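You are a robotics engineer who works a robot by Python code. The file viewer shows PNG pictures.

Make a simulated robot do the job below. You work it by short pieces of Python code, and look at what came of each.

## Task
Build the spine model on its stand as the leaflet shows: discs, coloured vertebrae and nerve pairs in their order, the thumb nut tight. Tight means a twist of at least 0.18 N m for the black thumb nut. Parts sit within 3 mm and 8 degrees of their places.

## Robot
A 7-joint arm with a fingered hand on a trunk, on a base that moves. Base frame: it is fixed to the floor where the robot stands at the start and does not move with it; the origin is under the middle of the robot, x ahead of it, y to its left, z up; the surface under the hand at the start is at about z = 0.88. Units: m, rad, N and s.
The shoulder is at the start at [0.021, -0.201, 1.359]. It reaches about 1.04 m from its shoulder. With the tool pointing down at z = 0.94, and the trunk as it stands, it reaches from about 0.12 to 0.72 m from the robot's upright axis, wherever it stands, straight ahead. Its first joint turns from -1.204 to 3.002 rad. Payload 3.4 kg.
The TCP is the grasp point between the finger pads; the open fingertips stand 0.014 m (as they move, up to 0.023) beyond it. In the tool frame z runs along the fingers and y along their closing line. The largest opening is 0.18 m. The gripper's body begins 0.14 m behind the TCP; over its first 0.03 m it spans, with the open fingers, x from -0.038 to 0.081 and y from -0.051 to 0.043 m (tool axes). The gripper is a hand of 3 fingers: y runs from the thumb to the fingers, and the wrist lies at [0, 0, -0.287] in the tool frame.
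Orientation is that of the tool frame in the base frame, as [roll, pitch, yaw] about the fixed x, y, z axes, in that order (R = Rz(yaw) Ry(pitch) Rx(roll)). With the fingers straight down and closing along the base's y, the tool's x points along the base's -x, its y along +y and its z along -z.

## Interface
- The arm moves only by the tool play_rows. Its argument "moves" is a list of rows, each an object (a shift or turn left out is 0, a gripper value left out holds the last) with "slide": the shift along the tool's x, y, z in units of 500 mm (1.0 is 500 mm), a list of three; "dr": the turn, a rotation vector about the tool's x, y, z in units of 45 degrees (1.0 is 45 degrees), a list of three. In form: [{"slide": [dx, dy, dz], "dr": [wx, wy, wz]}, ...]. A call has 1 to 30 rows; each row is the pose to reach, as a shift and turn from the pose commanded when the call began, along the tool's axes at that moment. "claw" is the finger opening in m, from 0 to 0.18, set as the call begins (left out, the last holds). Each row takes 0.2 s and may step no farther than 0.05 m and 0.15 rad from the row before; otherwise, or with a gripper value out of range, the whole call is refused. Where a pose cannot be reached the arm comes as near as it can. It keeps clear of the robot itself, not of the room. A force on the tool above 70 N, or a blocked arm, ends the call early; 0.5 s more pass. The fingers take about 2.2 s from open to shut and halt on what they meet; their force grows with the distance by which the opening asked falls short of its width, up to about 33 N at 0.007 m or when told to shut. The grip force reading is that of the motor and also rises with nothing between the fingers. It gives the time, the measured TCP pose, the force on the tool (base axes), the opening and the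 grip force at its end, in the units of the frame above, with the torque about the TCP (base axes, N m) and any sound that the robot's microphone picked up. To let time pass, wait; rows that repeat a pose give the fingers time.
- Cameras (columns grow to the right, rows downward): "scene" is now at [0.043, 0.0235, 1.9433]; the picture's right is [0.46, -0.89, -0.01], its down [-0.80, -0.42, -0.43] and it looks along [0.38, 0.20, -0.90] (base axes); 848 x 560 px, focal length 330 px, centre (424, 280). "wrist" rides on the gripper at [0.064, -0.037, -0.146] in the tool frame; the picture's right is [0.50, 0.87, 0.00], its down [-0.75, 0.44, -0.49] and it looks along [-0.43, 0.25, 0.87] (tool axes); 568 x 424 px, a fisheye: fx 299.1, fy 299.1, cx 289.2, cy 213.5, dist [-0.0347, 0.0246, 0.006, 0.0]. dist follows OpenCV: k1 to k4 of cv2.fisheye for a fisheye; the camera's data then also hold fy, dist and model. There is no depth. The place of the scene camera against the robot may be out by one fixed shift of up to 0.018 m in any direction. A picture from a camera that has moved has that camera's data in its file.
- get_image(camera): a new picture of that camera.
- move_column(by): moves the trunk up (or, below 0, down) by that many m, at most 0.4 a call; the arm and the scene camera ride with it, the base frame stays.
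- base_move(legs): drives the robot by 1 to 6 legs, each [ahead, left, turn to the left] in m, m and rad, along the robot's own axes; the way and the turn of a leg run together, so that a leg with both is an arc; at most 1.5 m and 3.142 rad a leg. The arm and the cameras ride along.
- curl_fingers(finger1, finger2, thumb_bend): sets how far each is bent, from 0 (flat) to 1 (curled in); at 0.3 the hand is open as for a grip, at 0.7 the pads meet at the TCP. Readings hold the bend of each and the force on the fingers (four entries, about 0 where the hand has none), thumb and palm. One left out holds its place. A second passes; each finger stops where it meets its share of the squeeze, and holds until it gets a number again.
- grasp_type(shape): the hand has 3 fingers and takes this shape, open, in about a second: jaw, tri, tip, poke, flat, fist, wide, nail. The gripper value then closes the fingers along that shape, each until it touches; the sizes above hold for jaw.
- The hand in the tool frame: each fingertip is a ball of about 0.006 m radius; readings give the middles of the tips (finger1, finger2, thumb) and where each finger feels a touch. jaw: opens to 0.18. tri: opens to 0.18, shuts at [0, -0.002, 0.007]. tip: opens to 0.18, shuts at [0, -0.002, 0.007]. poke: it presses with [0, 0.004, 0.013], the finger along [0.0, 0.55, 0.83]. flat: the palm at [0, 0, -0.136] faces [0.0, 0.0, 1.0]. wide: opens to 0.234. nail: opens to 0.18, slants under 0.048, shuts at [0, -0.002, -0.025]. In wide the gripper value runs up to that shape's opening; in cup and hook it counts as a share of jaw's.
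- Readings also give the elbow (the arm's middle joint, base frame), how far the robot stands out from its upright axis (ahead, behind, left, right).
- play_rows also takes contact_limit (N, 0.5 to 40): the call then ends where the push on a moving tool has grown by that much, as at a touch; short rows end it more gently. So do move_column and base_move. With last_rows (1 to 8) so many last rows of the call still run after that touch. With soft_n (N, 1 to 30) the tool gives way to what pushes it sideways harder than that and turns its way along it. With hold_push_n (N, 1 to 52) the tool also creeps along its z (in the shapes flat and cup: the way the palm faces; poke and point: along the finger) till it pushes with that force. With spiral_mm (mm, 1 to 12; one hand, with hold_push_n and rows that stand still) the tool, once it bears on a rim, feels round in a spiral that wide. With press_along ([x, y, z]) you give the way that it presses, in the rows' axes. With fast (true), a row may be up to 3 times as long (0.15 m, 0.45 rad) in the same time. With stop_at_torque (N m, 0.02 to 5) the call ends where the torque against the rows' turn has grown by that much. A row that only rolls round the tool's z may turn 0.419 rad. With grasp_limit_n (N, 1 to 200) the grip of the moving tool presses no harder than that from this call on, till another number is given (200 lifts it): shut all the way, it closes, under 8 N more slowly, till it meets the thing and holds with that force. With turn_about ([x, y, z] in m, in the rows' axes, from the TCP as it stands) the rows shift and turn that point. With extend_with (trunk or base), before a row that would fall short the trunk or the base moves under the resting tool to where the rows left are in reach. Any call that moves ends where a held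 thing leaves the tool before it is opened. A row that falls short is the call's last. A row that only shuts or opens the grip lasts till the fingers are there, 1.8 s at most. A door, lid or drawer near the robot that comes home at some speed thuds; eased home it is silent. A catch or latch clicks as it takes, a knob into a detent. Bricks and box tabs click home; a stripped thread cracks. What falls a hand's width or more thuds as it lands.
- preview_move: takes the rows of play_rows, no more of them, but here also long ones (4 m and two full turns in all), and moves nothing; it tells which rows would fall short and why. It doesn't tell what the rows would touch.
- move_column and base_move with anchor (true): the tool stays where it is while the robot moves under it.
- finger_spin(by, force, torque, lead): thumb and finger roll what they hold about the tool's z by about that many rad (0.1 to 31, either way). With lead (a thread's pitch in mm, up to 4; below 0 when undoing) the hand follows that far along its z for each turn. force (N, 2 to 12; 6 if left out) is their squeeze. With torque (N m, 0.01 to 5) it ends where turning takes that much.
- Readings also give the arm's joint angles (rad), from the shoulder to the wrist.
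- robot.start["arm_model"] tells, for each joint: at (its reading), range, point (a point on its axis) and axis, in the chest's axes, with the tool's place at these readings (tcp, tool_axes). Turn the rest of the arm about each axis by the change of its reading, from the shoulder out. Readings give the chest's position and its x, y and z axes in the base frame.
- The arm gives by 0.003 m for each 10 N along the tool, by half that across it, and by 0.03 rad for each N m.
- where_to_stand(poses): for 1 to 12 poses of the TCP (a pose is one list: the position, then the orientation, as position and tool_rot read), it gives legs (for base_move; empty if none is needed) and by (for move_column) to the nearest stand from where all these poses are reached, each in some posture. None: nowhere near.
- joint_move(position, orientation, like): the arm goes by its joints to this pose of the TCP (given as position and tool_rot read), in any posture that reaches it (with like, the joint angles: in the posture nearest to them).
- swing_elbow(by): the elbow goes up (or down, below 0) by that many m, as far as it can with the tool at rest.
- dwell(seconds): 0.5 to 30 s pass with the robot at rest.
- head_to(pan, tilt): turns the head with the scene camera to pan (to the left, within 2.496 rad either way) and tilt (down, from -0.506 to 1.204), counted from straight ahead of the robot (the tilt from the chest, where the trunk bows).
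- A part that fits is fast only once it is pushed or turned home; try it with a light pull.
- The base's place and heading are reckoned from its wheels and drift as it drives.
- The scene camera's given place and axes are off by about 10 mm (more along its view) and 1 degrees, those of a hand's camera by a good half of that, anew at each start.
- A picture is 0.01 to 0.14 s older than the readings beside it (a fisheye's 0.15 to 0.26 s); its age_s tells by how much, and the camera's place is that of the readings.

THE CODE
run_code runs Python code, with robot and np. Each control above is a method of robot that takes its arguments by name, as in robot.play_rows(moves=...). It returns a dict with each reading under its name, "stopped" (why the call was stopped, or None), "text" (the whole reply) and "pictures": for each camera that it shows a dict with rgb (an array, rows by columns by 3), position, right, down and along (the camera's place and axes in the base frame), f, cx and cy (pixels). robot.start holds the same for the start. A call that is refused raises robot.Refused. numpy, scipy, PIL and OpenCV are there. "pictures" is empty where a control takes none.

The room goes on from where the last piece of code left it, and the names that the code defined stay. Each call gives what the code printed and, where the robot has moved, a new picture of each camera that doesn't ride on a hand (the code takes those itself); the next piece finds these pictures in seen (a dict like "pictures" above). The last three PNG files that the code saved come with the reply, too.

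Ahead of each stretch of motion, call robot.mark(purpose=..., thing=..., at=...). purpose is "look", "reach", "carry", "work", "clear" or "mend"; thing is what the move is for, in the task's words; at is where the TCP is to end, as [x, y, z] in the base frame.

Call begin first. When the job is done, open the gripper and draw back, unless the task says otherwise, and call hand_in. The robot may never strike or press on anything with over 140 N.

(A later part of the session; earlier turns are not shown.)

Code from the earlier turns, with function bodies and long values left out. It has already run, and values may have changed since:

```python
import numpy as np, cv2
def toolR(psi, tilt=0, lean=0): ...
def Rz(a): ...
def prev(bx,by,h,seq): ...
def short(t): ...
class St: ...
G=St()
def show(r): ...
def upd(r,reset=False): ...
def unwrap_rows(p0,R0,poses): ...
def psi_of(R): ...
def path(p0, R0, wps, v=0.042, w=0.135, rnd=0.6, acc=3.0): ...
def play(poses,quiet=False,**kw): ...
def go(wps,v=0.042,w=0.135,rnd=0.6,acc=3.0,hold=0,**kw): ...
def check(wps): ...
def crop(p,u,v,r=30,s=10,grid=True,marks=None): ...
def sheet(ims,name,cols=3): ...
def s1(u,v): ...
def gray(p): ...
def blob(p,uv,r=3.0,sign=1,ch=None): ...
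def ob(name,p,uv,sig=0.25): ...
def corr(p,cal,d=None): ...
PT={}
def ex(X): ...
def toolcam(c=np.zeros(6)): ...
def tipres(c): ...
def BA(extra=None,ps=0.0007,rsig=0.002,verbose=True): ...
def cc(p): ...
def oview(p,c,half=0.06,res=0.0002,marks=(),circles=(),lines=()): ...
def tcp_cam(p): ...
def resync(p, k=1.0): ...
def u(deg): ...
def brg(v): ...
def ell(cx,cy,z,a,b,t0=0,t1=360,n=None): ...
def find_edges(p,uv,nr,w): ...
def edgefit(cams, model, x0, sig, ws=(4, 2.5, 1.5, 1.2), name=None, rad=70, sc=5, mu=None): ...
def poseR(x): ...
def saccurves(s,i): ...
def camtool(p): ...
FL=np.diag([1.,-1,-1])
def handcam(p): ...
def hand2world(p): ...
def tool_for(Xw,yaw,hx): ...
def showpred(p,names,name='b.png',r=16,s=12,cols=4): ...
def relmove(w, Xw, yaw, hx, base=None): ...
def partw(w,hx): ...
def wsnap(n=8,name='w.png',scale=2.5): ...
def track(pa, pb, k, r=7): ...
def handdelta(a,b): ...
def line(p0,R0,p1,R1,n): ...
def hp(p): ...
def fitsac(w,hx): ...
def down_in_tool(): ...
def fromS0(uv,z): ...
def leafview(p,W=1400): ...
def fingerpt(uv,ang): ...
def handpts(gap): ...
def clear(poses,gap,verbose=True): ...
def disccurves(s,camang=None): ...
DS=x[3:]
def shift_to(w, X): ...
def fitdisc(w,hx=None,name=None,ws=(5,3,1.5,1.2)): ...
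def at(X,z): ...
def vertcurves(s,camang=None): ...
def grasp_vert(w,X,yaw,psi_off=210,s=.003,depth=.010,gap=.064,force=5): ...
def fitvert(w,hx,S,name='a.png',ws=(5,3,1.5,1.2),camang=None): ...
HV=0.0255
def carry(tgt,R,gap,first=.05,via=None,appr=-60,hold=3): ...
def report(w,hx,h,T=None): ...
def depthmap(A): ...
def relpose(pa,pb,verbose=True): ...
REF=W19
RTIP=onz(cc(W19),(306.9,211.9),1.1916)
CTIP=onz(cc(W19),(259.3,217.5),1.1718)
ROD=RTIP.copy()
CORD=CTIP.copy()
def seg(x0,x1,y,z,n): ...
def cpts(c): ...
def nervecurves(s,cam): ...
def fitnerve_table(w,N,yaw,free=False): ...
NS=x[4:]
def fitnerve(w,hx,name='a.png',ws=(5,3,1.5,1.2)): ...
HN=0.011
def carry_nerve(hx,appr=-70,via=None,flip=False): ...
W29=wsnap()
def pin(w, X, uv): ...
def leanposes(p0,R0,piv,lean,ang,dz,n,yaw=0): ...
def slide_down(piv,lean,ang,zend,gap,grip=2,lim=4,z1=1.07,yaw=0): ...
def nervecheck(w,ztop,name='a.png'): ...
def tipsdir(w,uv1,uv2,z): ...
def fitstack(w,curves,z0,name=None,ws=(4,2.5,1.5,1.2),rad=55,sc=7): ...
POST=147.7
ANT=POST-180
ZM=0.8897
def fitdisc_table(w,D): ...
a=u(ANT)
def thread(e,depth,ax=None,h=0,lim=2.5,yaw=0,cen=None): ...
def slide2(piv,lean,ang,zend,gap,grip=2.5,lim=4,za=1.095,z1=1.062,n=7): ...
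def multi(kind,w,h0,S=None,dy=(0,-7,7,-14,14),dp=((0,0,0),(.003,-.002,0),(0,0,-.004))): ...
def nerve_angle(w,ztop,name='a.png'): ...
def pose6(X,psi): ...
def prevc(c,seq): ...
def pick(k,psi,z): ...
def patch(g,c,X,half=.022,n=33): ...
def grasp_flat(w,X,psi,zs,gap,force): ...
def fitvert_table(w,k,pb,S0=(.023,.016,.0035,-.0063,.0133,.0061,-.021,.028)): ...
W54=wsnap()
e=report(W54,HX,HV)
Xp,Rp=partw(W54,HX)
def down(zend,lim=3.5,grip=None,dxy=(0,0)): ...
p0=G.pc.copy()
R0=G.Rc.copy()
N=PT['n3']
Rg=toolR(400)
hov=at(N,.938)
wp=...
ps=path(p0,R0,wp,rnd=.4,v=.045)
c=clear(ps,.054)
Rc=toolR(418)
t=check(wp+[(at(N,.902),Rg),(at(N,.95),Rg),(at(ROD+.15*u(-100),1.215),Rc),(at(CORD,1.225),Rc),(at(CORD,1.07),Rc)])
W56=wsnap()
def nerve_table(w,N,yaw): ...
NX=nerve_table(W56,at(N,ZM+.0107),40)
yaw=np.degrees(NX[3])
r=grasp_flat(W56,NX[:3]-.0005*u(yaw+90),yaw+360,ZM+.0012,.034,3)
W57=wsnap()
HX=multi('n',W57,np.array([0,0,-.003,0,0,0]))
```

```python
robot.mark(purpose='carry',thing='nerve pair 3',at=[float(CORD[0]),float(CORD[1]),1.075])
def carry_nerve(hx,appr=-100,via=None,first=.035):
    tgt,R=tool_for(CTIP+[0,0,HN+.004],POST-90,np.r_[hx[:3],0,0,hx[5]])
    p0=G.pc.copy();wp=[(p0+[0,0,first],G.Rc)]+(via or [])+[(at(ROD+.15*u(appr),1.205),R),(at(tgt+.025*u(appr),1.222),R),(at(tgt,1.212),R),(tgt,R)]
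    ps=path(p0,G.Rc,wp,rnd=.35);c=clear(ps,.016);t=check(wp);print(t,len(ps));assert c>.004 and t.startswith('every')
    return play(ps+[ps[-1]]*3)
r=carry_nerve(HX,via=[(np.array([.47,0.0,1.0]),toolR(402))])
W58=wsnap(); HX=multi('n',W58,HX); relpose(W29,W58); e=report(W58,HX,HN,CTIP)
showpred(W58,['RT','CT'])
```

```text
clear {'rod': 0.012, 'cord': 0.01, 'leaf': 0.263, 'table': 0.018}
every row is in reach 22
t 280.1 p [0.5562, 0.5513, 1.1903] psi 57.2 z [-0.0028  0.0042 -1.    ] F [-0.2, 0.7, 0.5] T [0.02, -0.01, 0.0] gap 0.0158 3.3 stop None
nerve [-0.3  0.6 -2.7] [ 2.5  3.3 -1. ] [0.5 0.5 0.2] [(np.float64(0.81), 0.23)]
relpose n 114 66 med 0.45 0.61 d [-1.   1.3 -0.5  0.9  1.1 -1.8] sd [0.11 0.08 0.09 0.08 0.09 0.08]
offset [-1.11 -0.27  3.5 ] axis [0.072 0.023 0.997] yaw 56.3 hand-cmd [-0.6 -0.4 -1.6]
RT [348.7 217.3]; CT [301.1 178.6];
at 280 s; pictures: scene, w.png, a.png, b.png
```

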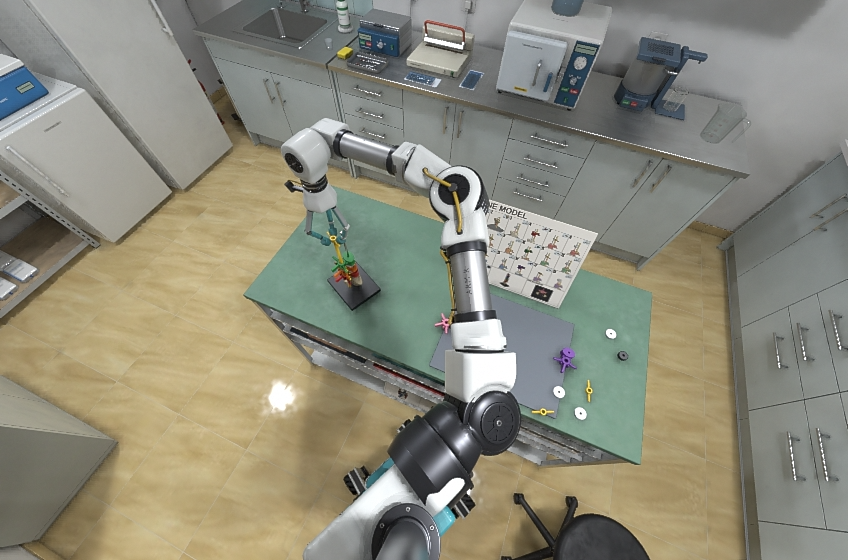

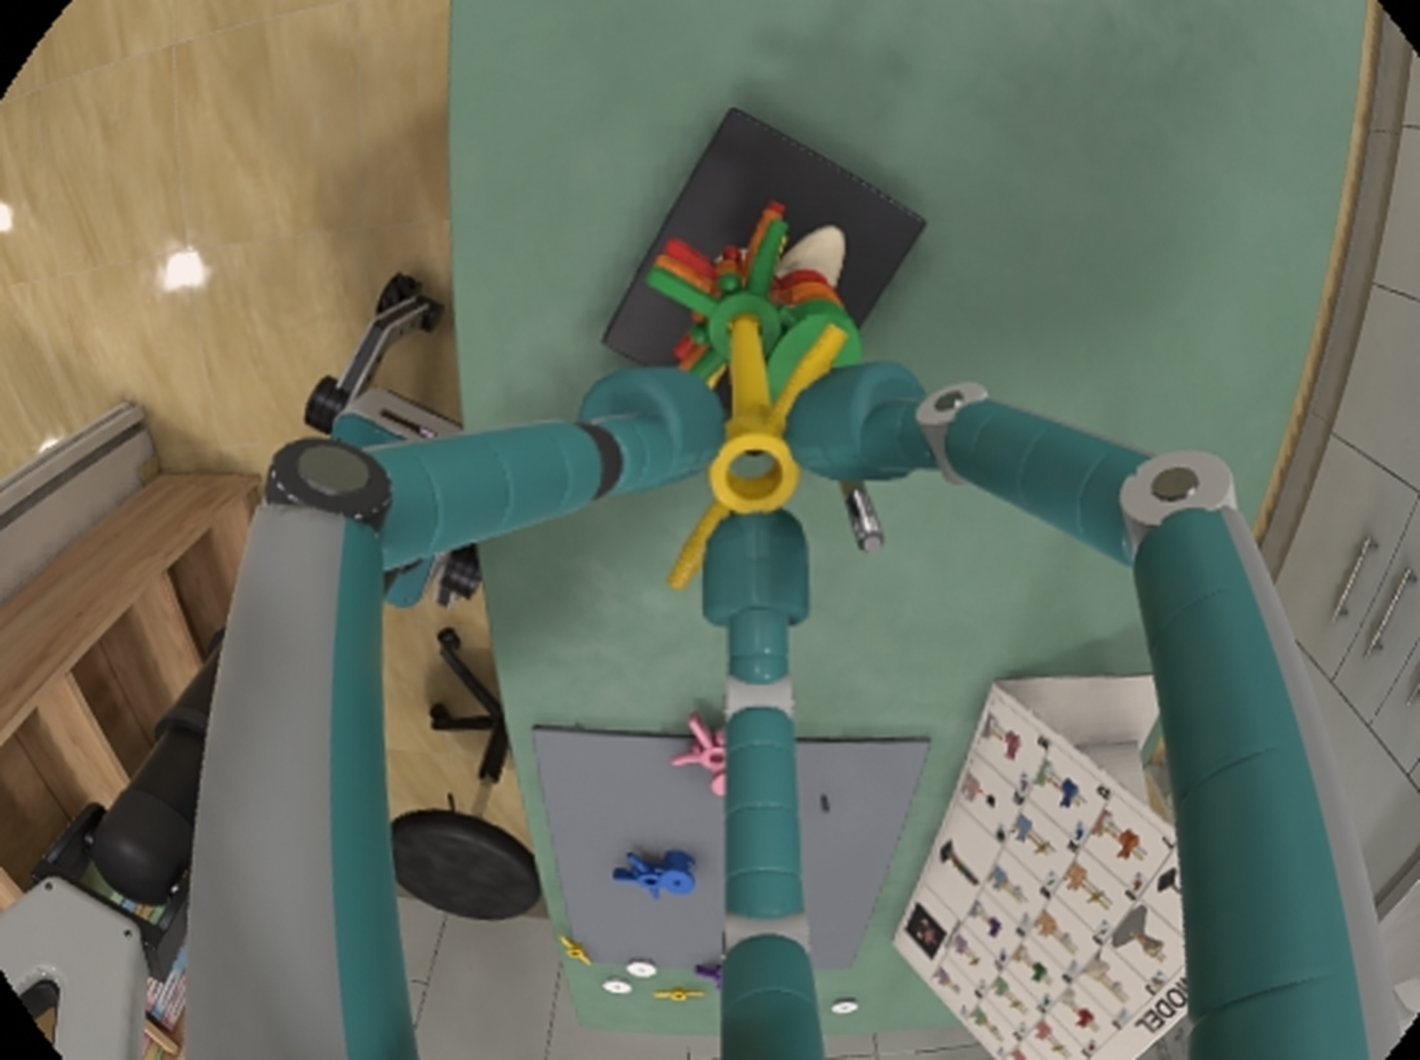

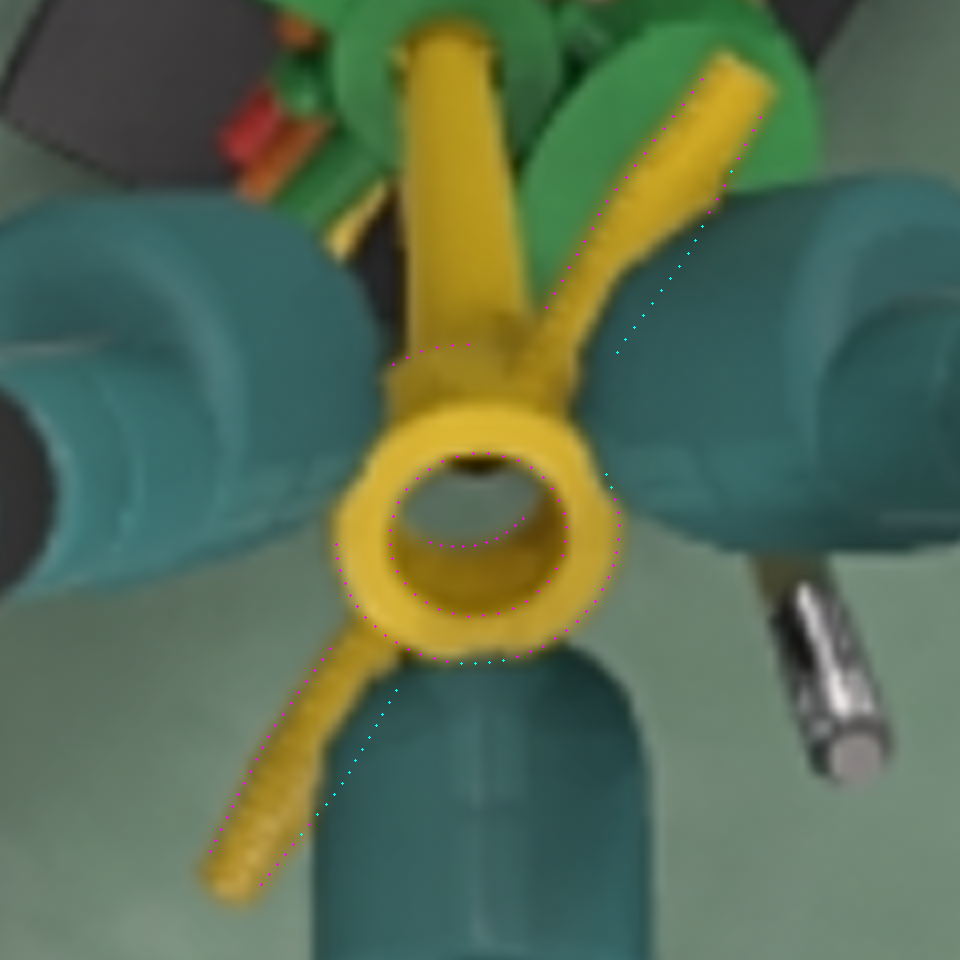

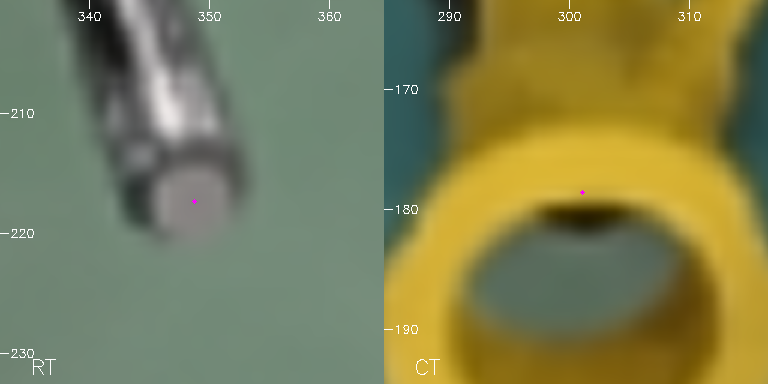

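```python
r=thread(e*[.8,.8,1],.02,yaw=1.2)
if not r['stopped']: r=down(1.0725,lim=3,grip=2.5)
W59=wsnap(name=None)
Xn=multi('n',W59,HX);print(report(W59,Xn,HN,at(CORD,1.061)))
```

```text
t 282.6 p [0.5591, 0.5528, 1.1664] psi 58.6 z [-0.0076 -0.0036 -1.    ] F [1.3, 0.0, 0.3] T [0.03, 0.0, -0.01] gap 0.0152 3.3 stop None
t 287.1 p [0.5577, 0.5524, 1.0726] psi 58.5 z [-0.0048 -0.0029 -1.    ] F [-0.3, 1.1, 2.6] T [-0.02, -0.02, -0.01] gap 0.0161 2.1 stop None
[5.0, 3.0, 0.0, 0.1, 3.3, 0.1]
nerve [ 0.7  1.4 -0.7] [ 1.1  4.2 -0.4] [0.6 0.8 0.2] [(np.float64(0.57), 0.24)]
offset [-1.11  0.    0.04] axis [0.058 0.055 0.997] yaw 58.1 hand-cmd [-1.5 -1.3  0.2]
[-1.11443773e-03  3.88642521e-06  3.51912007e-05]
at 287 s; pictures: scene, a.png
```

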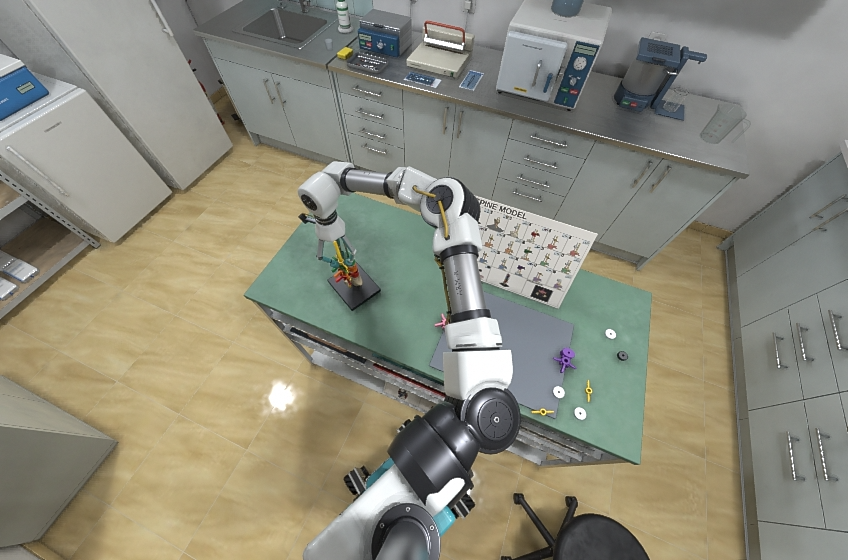

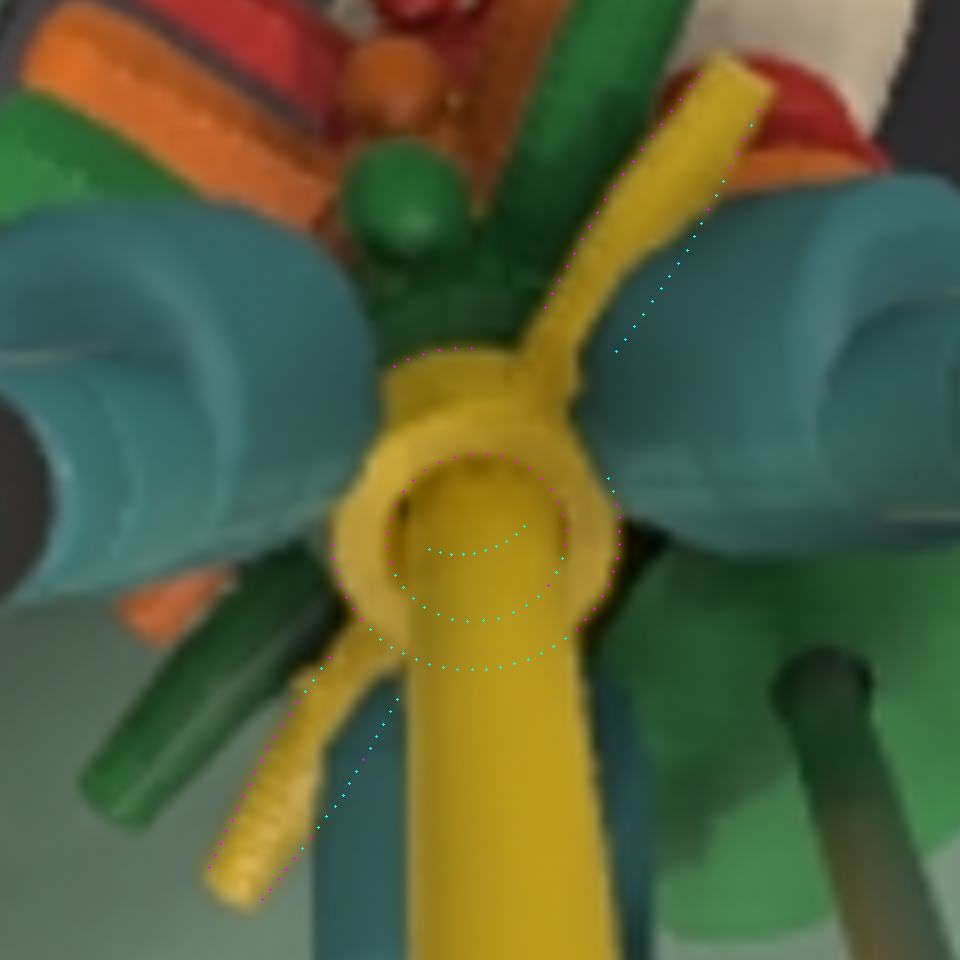

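```python
robot.mark(purpose='clear',thing='nerve pair 3',at=[float(CORD[0]),float(CORD[1]),1.22])
def off_cord(ztop=1.218):
    p0=G.pc.copy();R0=G.Rc.copy()
    ps=[(p0+[0,0,z],R0) for z in (.0005,.002,.006)]+path(p0+[0,0,.006],R0,[(at(p0,ztop),R0)],v=.04,acc=2.5)
    clear(ps,.034);return play(ps+[ps[-1]],claw=.034)
r=off_cord()
W60=wsnap();relpose(W29,W60)
def nerve_angle(w,ztop,rad=35,sc=12):
    c=cc(w);best=None
    for d in (0,-6,6,-12,12):
        m=lambda x,i:(Rz(x[3]),x[:3],nervecurves(NS,Rz(-x[3])@(c['position']-x[:3])))
        x,sdv,info=edgefit([c],m,np.r_[at(CORD,ztop),np.radians(POST-90+d)],[.0015,.0015,.0005,.1],ws=(3,2,1.5,1.2),name='tmp.png',rad=rad,sc=sc)
        if best is None or info[0][0]>best[0]: best=(info[0][0],x,G.ims[0])
    sheet([best[2]],'tmp.png',1);x=best[1];print('fit',best[0],'off',((x[:2]-CORD[:2])*1000).round(1),'z %.4f'%x[2],'turn %.1f'%(np.degrees(x[3])-POST+90));return x
x=nerve_angle(W60,1.072,45,10)
```

```text
clear {'rod': 0.013, 'cord': 0.011, 'leaf': 0.391, 'table': 0.178}
t 290.2 p [0.5581, 0.5536, 1.2178] psi 58.5 z [-0.0053 -0.0038 -1.    ] F [0.2, 0.1, 0.2] T [0.0, -0.02, -0.01] gap 0.0343 0.1 stop None
relpose n 106 49 med 0.41 0.46 d [-0.2 -0.5 -3.5  1.   0.5 -2. ] sd [0.23 0.21 0.12 0.14 0.14 0.15]
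fit 0.73 off [-0.7 -0.1] z 1.0721 turn 3.9
at 290 s; pictures: scene, w.png, tmp.png
```

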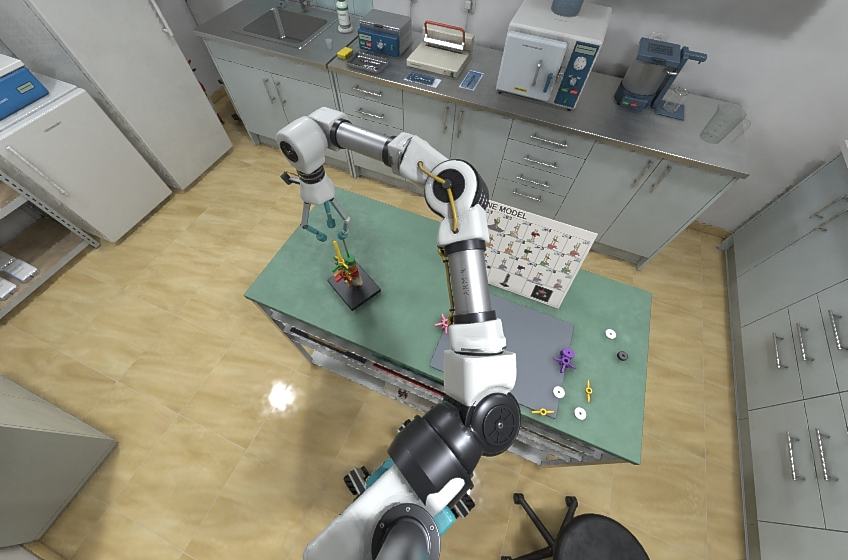

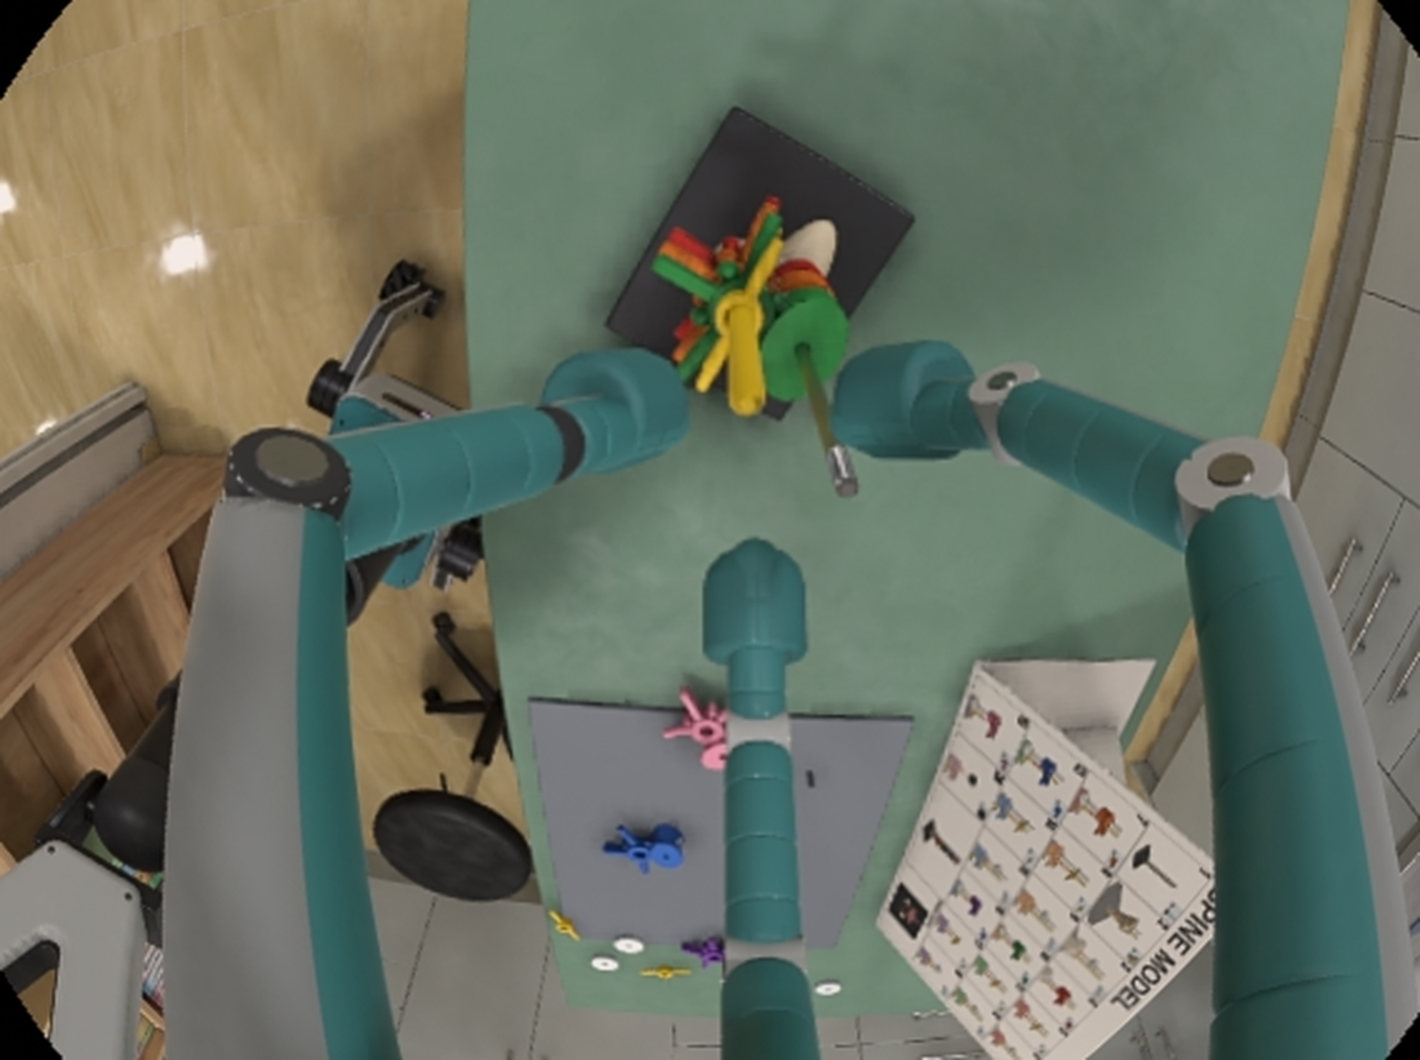

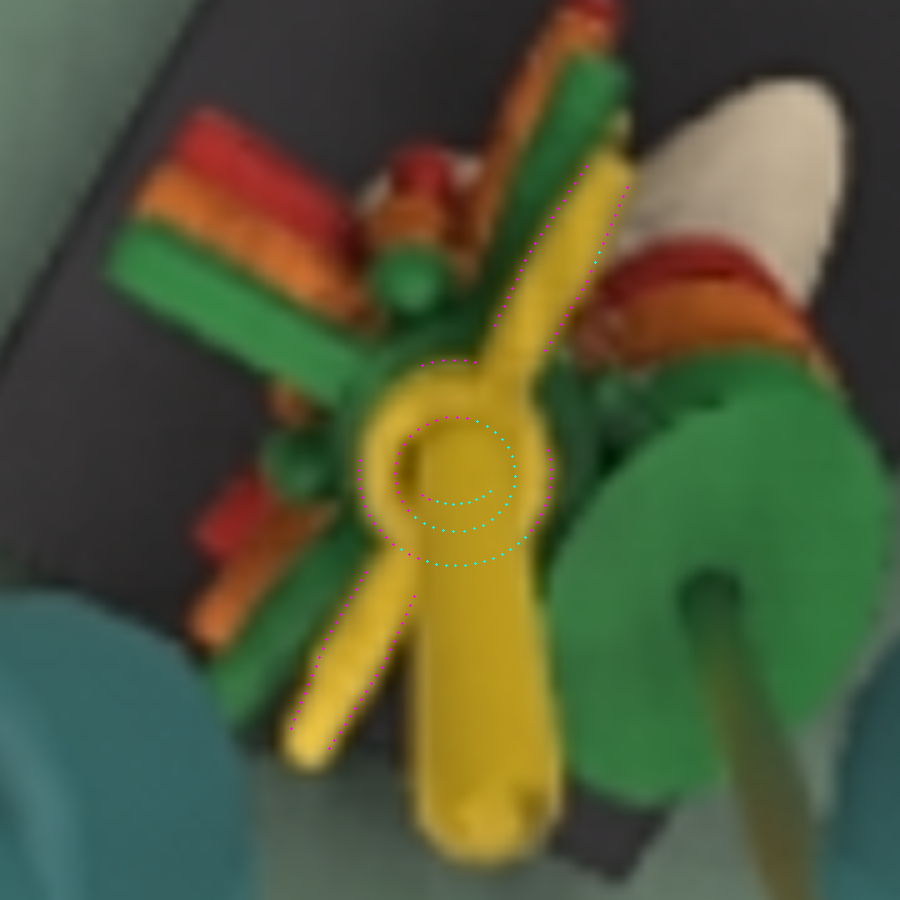

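```python
def to_part(k,psi,z,gap,thing,zg,vias,after=()):
    p0=G.pc.copy();R0=G.Rc.copy();X=PT[k] if isinstance(k,str) else k;Rg=toolR(psi);hov=at(X,z)
    wp=list(vias)+[(hov+[0.003,0.01,.018],Rg),(hov,Rg)]
    ps=path(p0,R0,wp,rnd=.45,v=.046);c=clear(ps,gap);t=check(wp+[(at(X,zg),Rg),(hov,Rg)]+list(after));print(len(ps),t);assert c>.003 and t.startswith('every')
    robot.mark(purpose='reach',thing=thing,at=[float(X[0]),float(X[1]),zg])
    r=play(ps+[ps[-1]]*3,claw=gap);print(r['joint angles'],r['elbow']);return r
Rr=toolR(358);RODBACK=[(np.array([.52,.05,1.08]),Rr),(at(ROD+.15*u(-90),1.225),Rr),(at(ROD,1.22),Rr),(at(ROD,1.08),Rr)]
r=to_part('d4',350,.938,.05,'disc 4',.903,[(at(CORD+.1*u(-95),1.215),toolR(408)),(np.array([.50,0.0,1.03]),toolR(365))],RODBACK)
W61=wsnap();DX=fitdisc_table(W61,at(PT['d4'],.8984))
```

```text
clear {'rod': 0.018, 'cord': 0.04, 'leaf': 0.238, 'table': 0.043}
21 every row is in reach
t 295.9 p [0.4098, -0.2219, 0.9393] psi 350.3 z [ 0.0017 -0.0019 -1.    ] F [-0.5, 0.1, 0.0] T [0.01, 0.02, -0.02] gap 0.0502 0.0 stop None
[-1.054, 0.098, 1.482, 2.061, -2.051, 1.773, -1.401] [0.0555, -0.2541, 1.1734]
disc [ 0.4093 -0.223   0.8982] [ 0.0001 -0.0009 -0.0002] [(np.float64(0.96), 0.17)]
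at 296 s; pictures: scene, w.png, a.png
```

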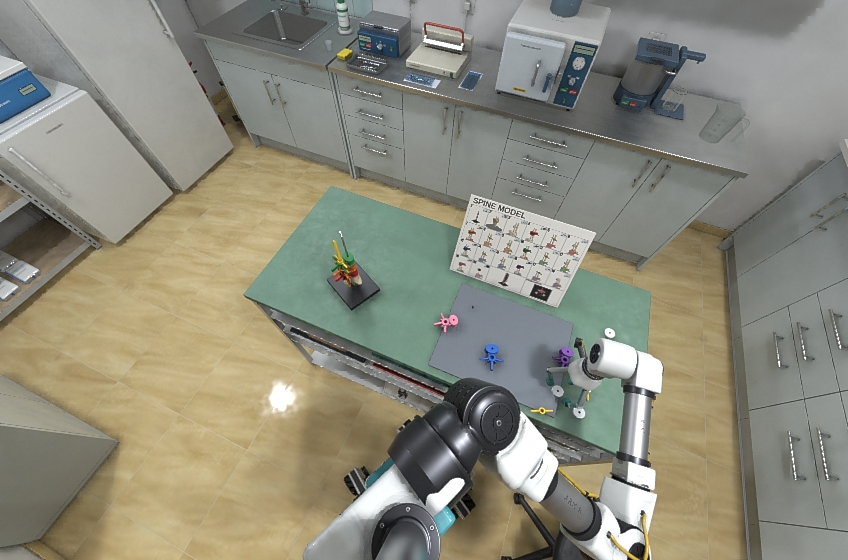

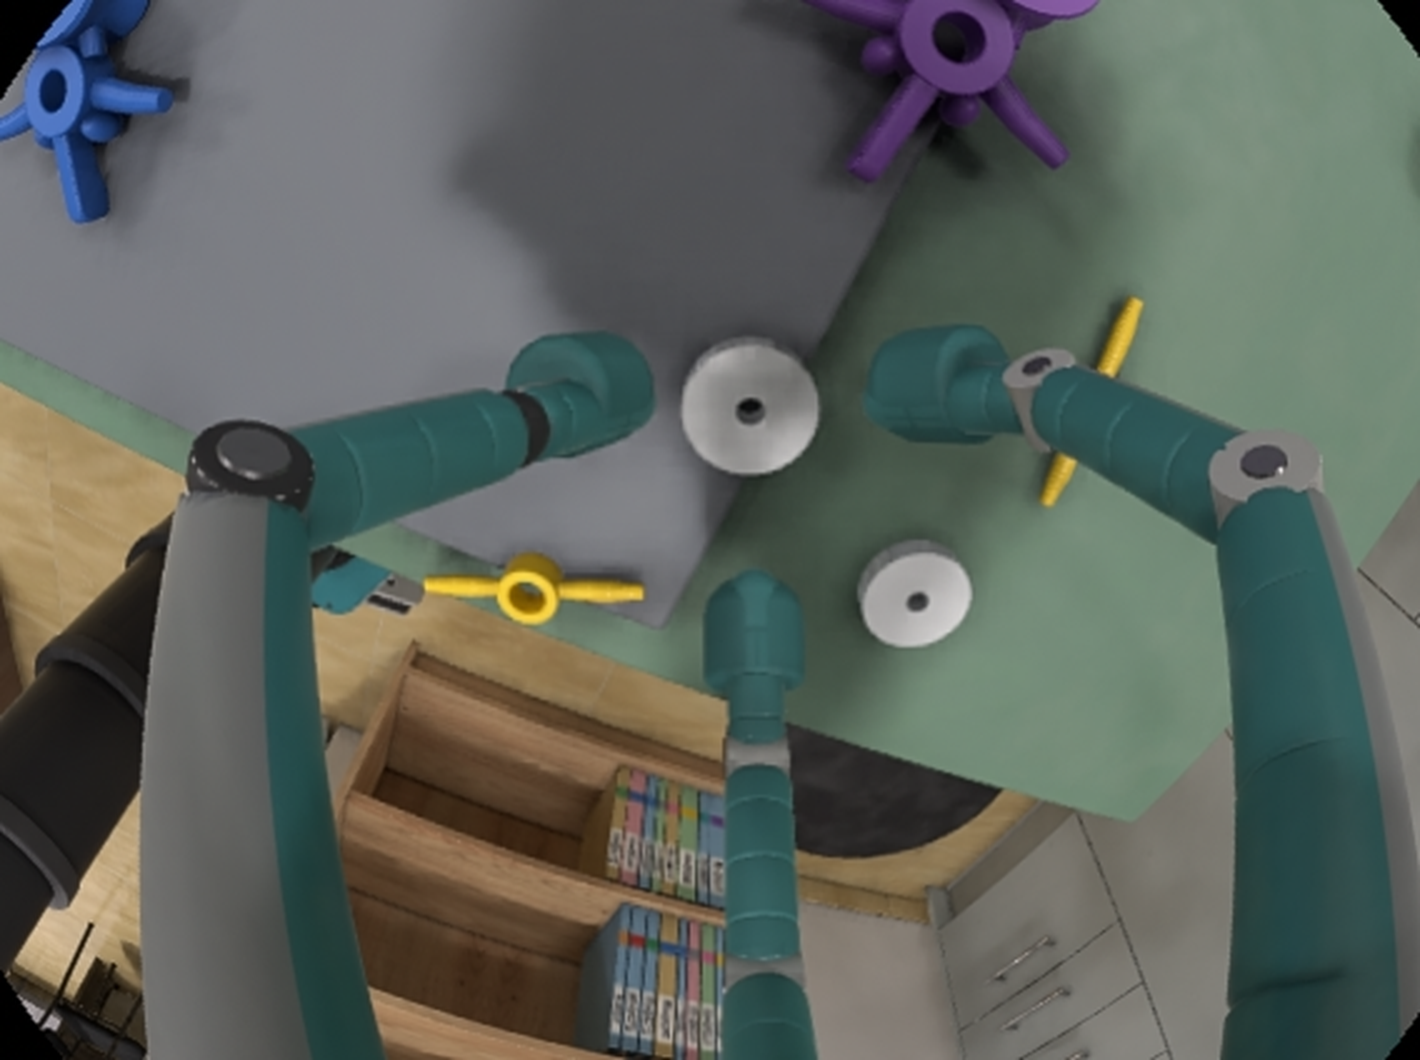

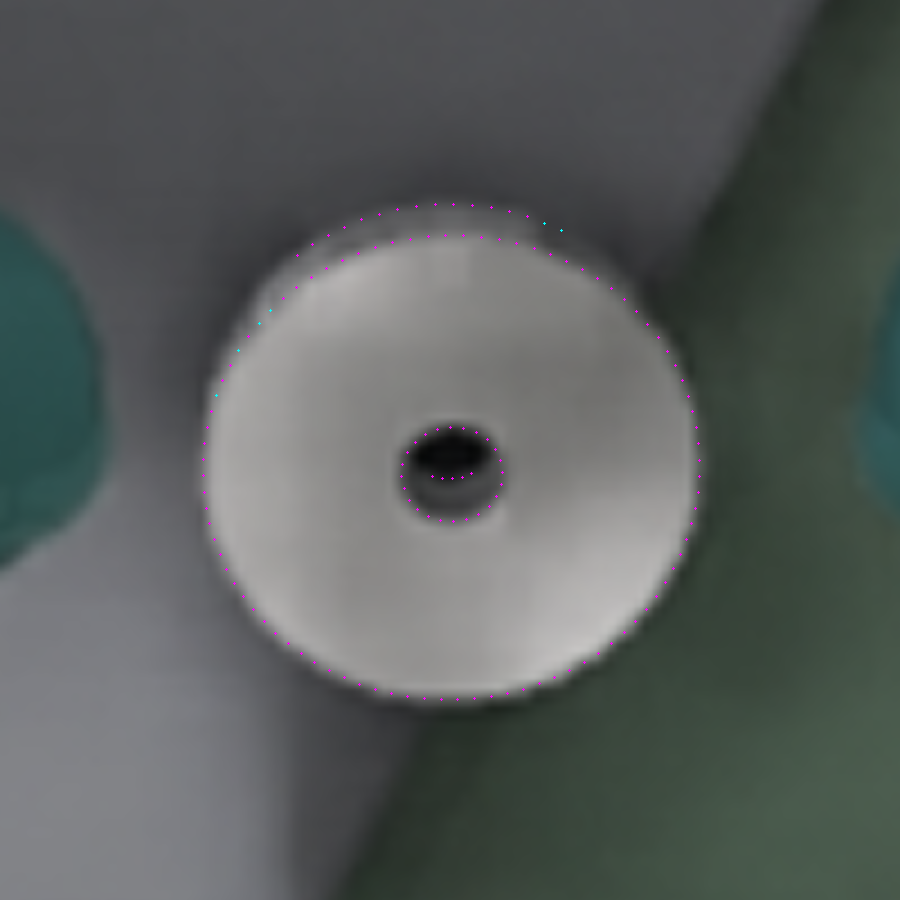

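```python
r=grasp_flat(W61,DX,350,ZM+.0006,.048,4)
W62=wsnap(name=None); HX=fitdisc(W62,name='a.png')
```

```text
t 297.4 p [0.4097, -0.222, 0.9024] psi 349.7 z [-0.0026  0.0082 -1.    ] F [-0.1, -0.3, 0.5] T [-0.02, 0.04, 0.0] gap 0.0476 0.0 stop None
[0.0, 0.7, 0.1, 0.0, 0.1, 0.0]
t 298.8 p [0.4099, -0.2223, 0.9022] psi 349.7 z [-0.0029  0.0062 -1.    ] F [0.9, -2.2, 0.3] T [-0.02, -0.05, -0.04] gap 0.0316 3.6 stop None
[4.4, 3.6, 0.0, 0.0, 3.1, 0.0] [[0.0192, 0.0111, 0.0072], [-0.0193, 0.0113, 0.0069], [0.0001, -0.0203, 0.0078]] [[0.0162, 0.0088, 0.0102], [-0.0151, 0.0099, 0.007], [-0.0002, -0.0168, 0.007]]
disc [-0.8 -1.2 -4.4] [-0.   0.1] [0.5 0.4] [(np.float64(0.89), 0.2)]
at 299 s; pictures: scene, a.png
```

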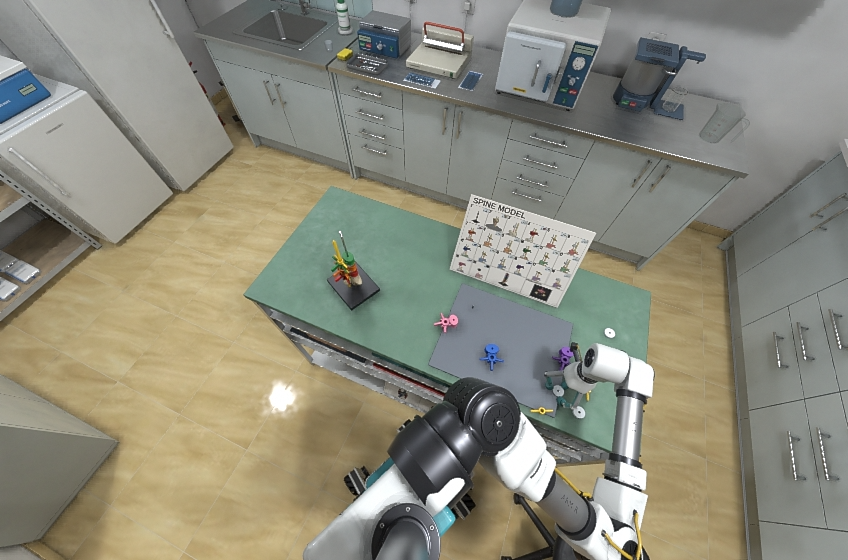

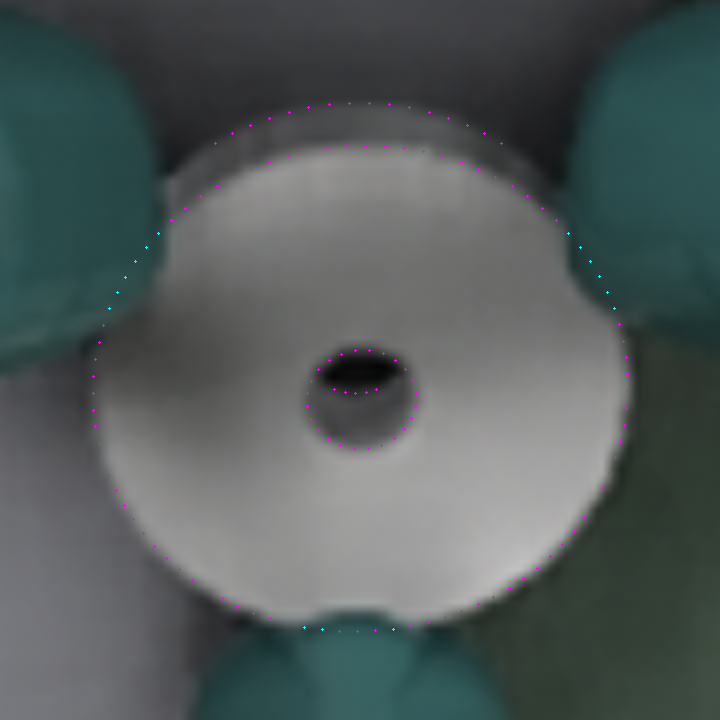

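```python
R=toolR(ANT+30); tgt=RTIP+[0,0,.0145]-(R@FL)@HX[:3]
robot.mark(purpose='carry',thing='disc 4',at=[float(ROD[0]),float(ROD[1]),1.081])
r=carry(tgt,R,.031,first=.04,appr=-95,via=[(np.array([.49,-.02,1.04]),toolR(353))])
W63=wsnap(); HX=fitdisc(W63,HX); relpose(REF,W63); e=report(W63,HX,DS[2])
showpred(W63,['RT','CT'])
```

```text
clear {'rod': 0.016, 'cord': 0.033, 'leaf': 0.258, 'table': 0.016}
every row is in reach 24
t 305.1 p [0.5807, 0.5389, 1.2093] psi 357.8 z [-1.0e-04 -1.6e-03 -1.0e+00] F [0.0, -0.4, -0.4] T [-0.04, 0.02, -0.01] gap 0.0312 3.9 stop None
disc [-0.6 -1.  -4.2] [-0.  -0.1] [0.4 0.4] [(np.float64(0.87), 0.18)]
relpose n 92 63 med 0.65 0.57 d [ 0.2 -0.4  2.2  0.8  1.  -0.9] sd [0.34 0.28 0.09 0.14 0.21 0.12]
offset [0.58 0.5  4.98] axis [-0.002  0.003  1.   ] yaw -2.2 hand-cmd [ 0.4  0.3 -1. ]
RT [302.8 181. ]; CT [263.5 189.5];
at 305 s; pictures: scene, w.png, b.png
```

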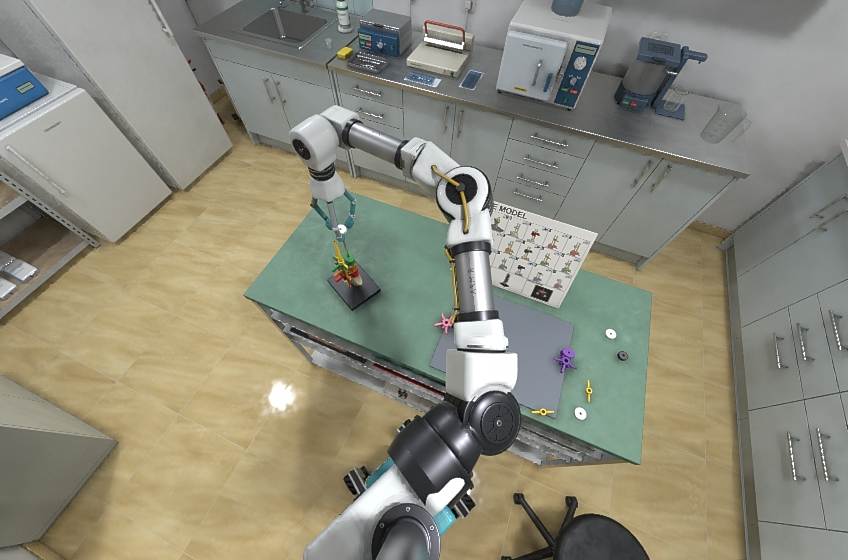

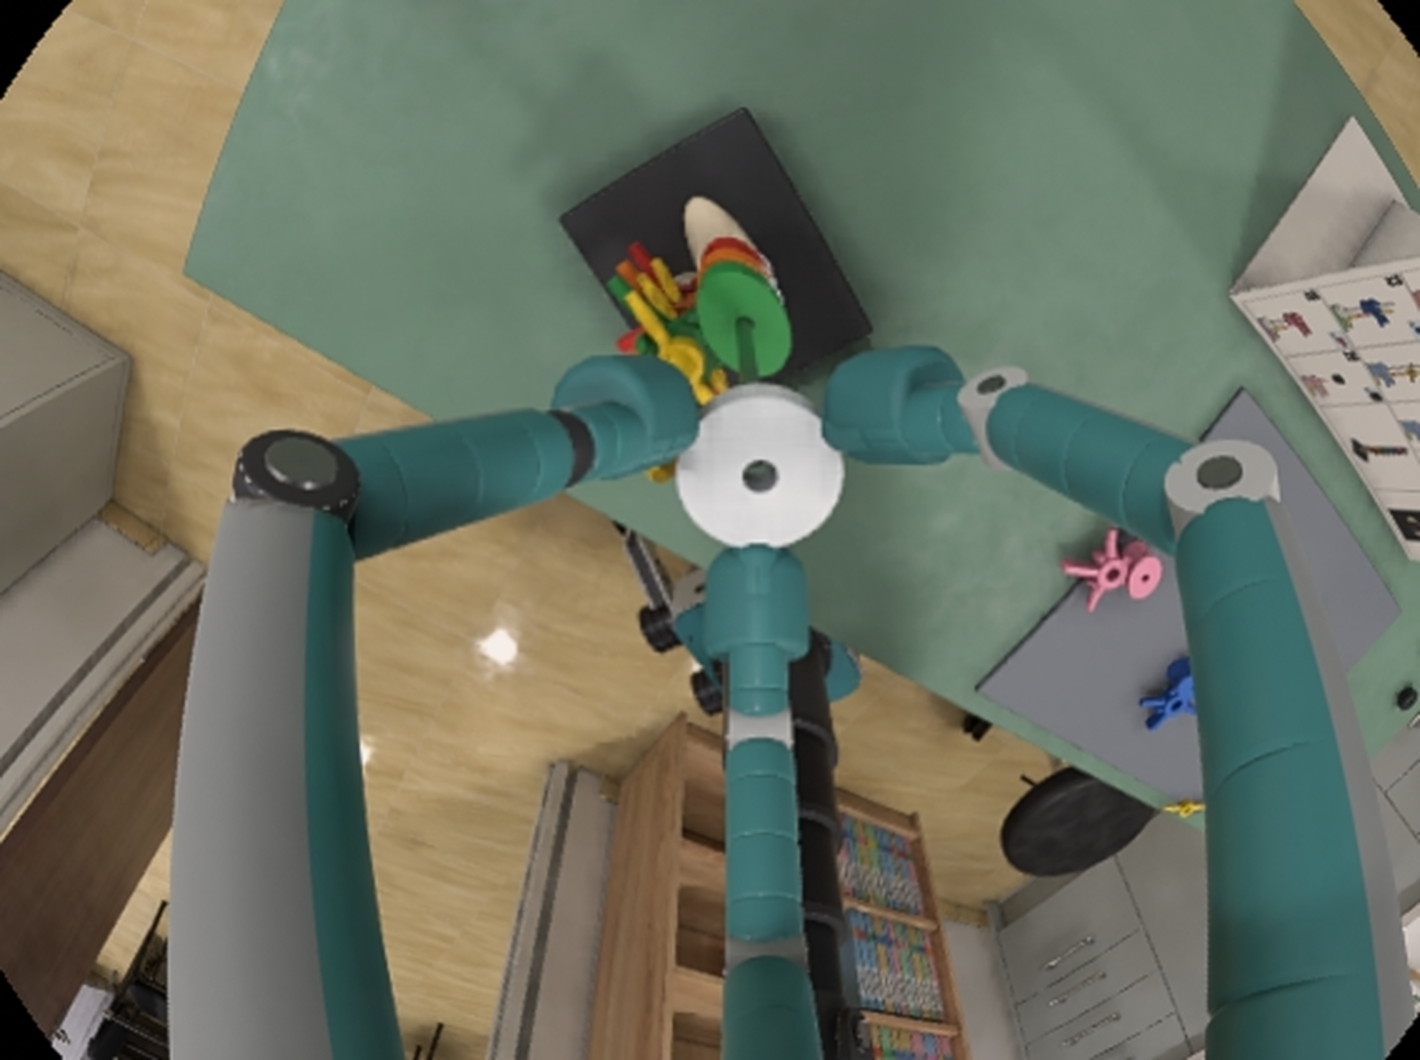

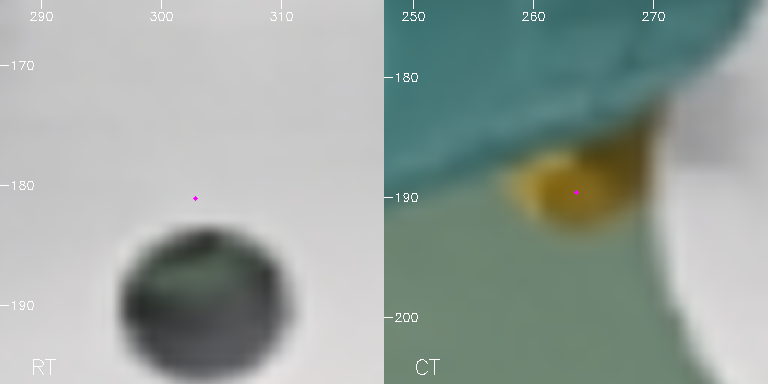

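```python
r=thread(e,.015)
if not r['stopped']: r=down(1.079,lim=3.5)
W64=wsnap()
```

```text
t 307.3 p [0.5809, 0.5378, 1.1899] psi 357.8 z [-1.0e-04 -1.6e-03 -1.0e+00] F [0.2, -0.9, 0.2] T [0.01, -0.01, 0.03] gap 0.0305 3.8 stop None
t 312.8 p [0.5799, 0.5384, 1.0788] psi 357.8 z [-1.e-03 -6.e-04 -1.e+00] F [1.8, 0.0, 0.4] T [0.01, -0.02, 0.03] gap 0.0305 4.6 stop None
[4.3, 3.6, 0.0, 0.0, 3.6, 0.0]
at 313 s; pictures: scene, w.png
```

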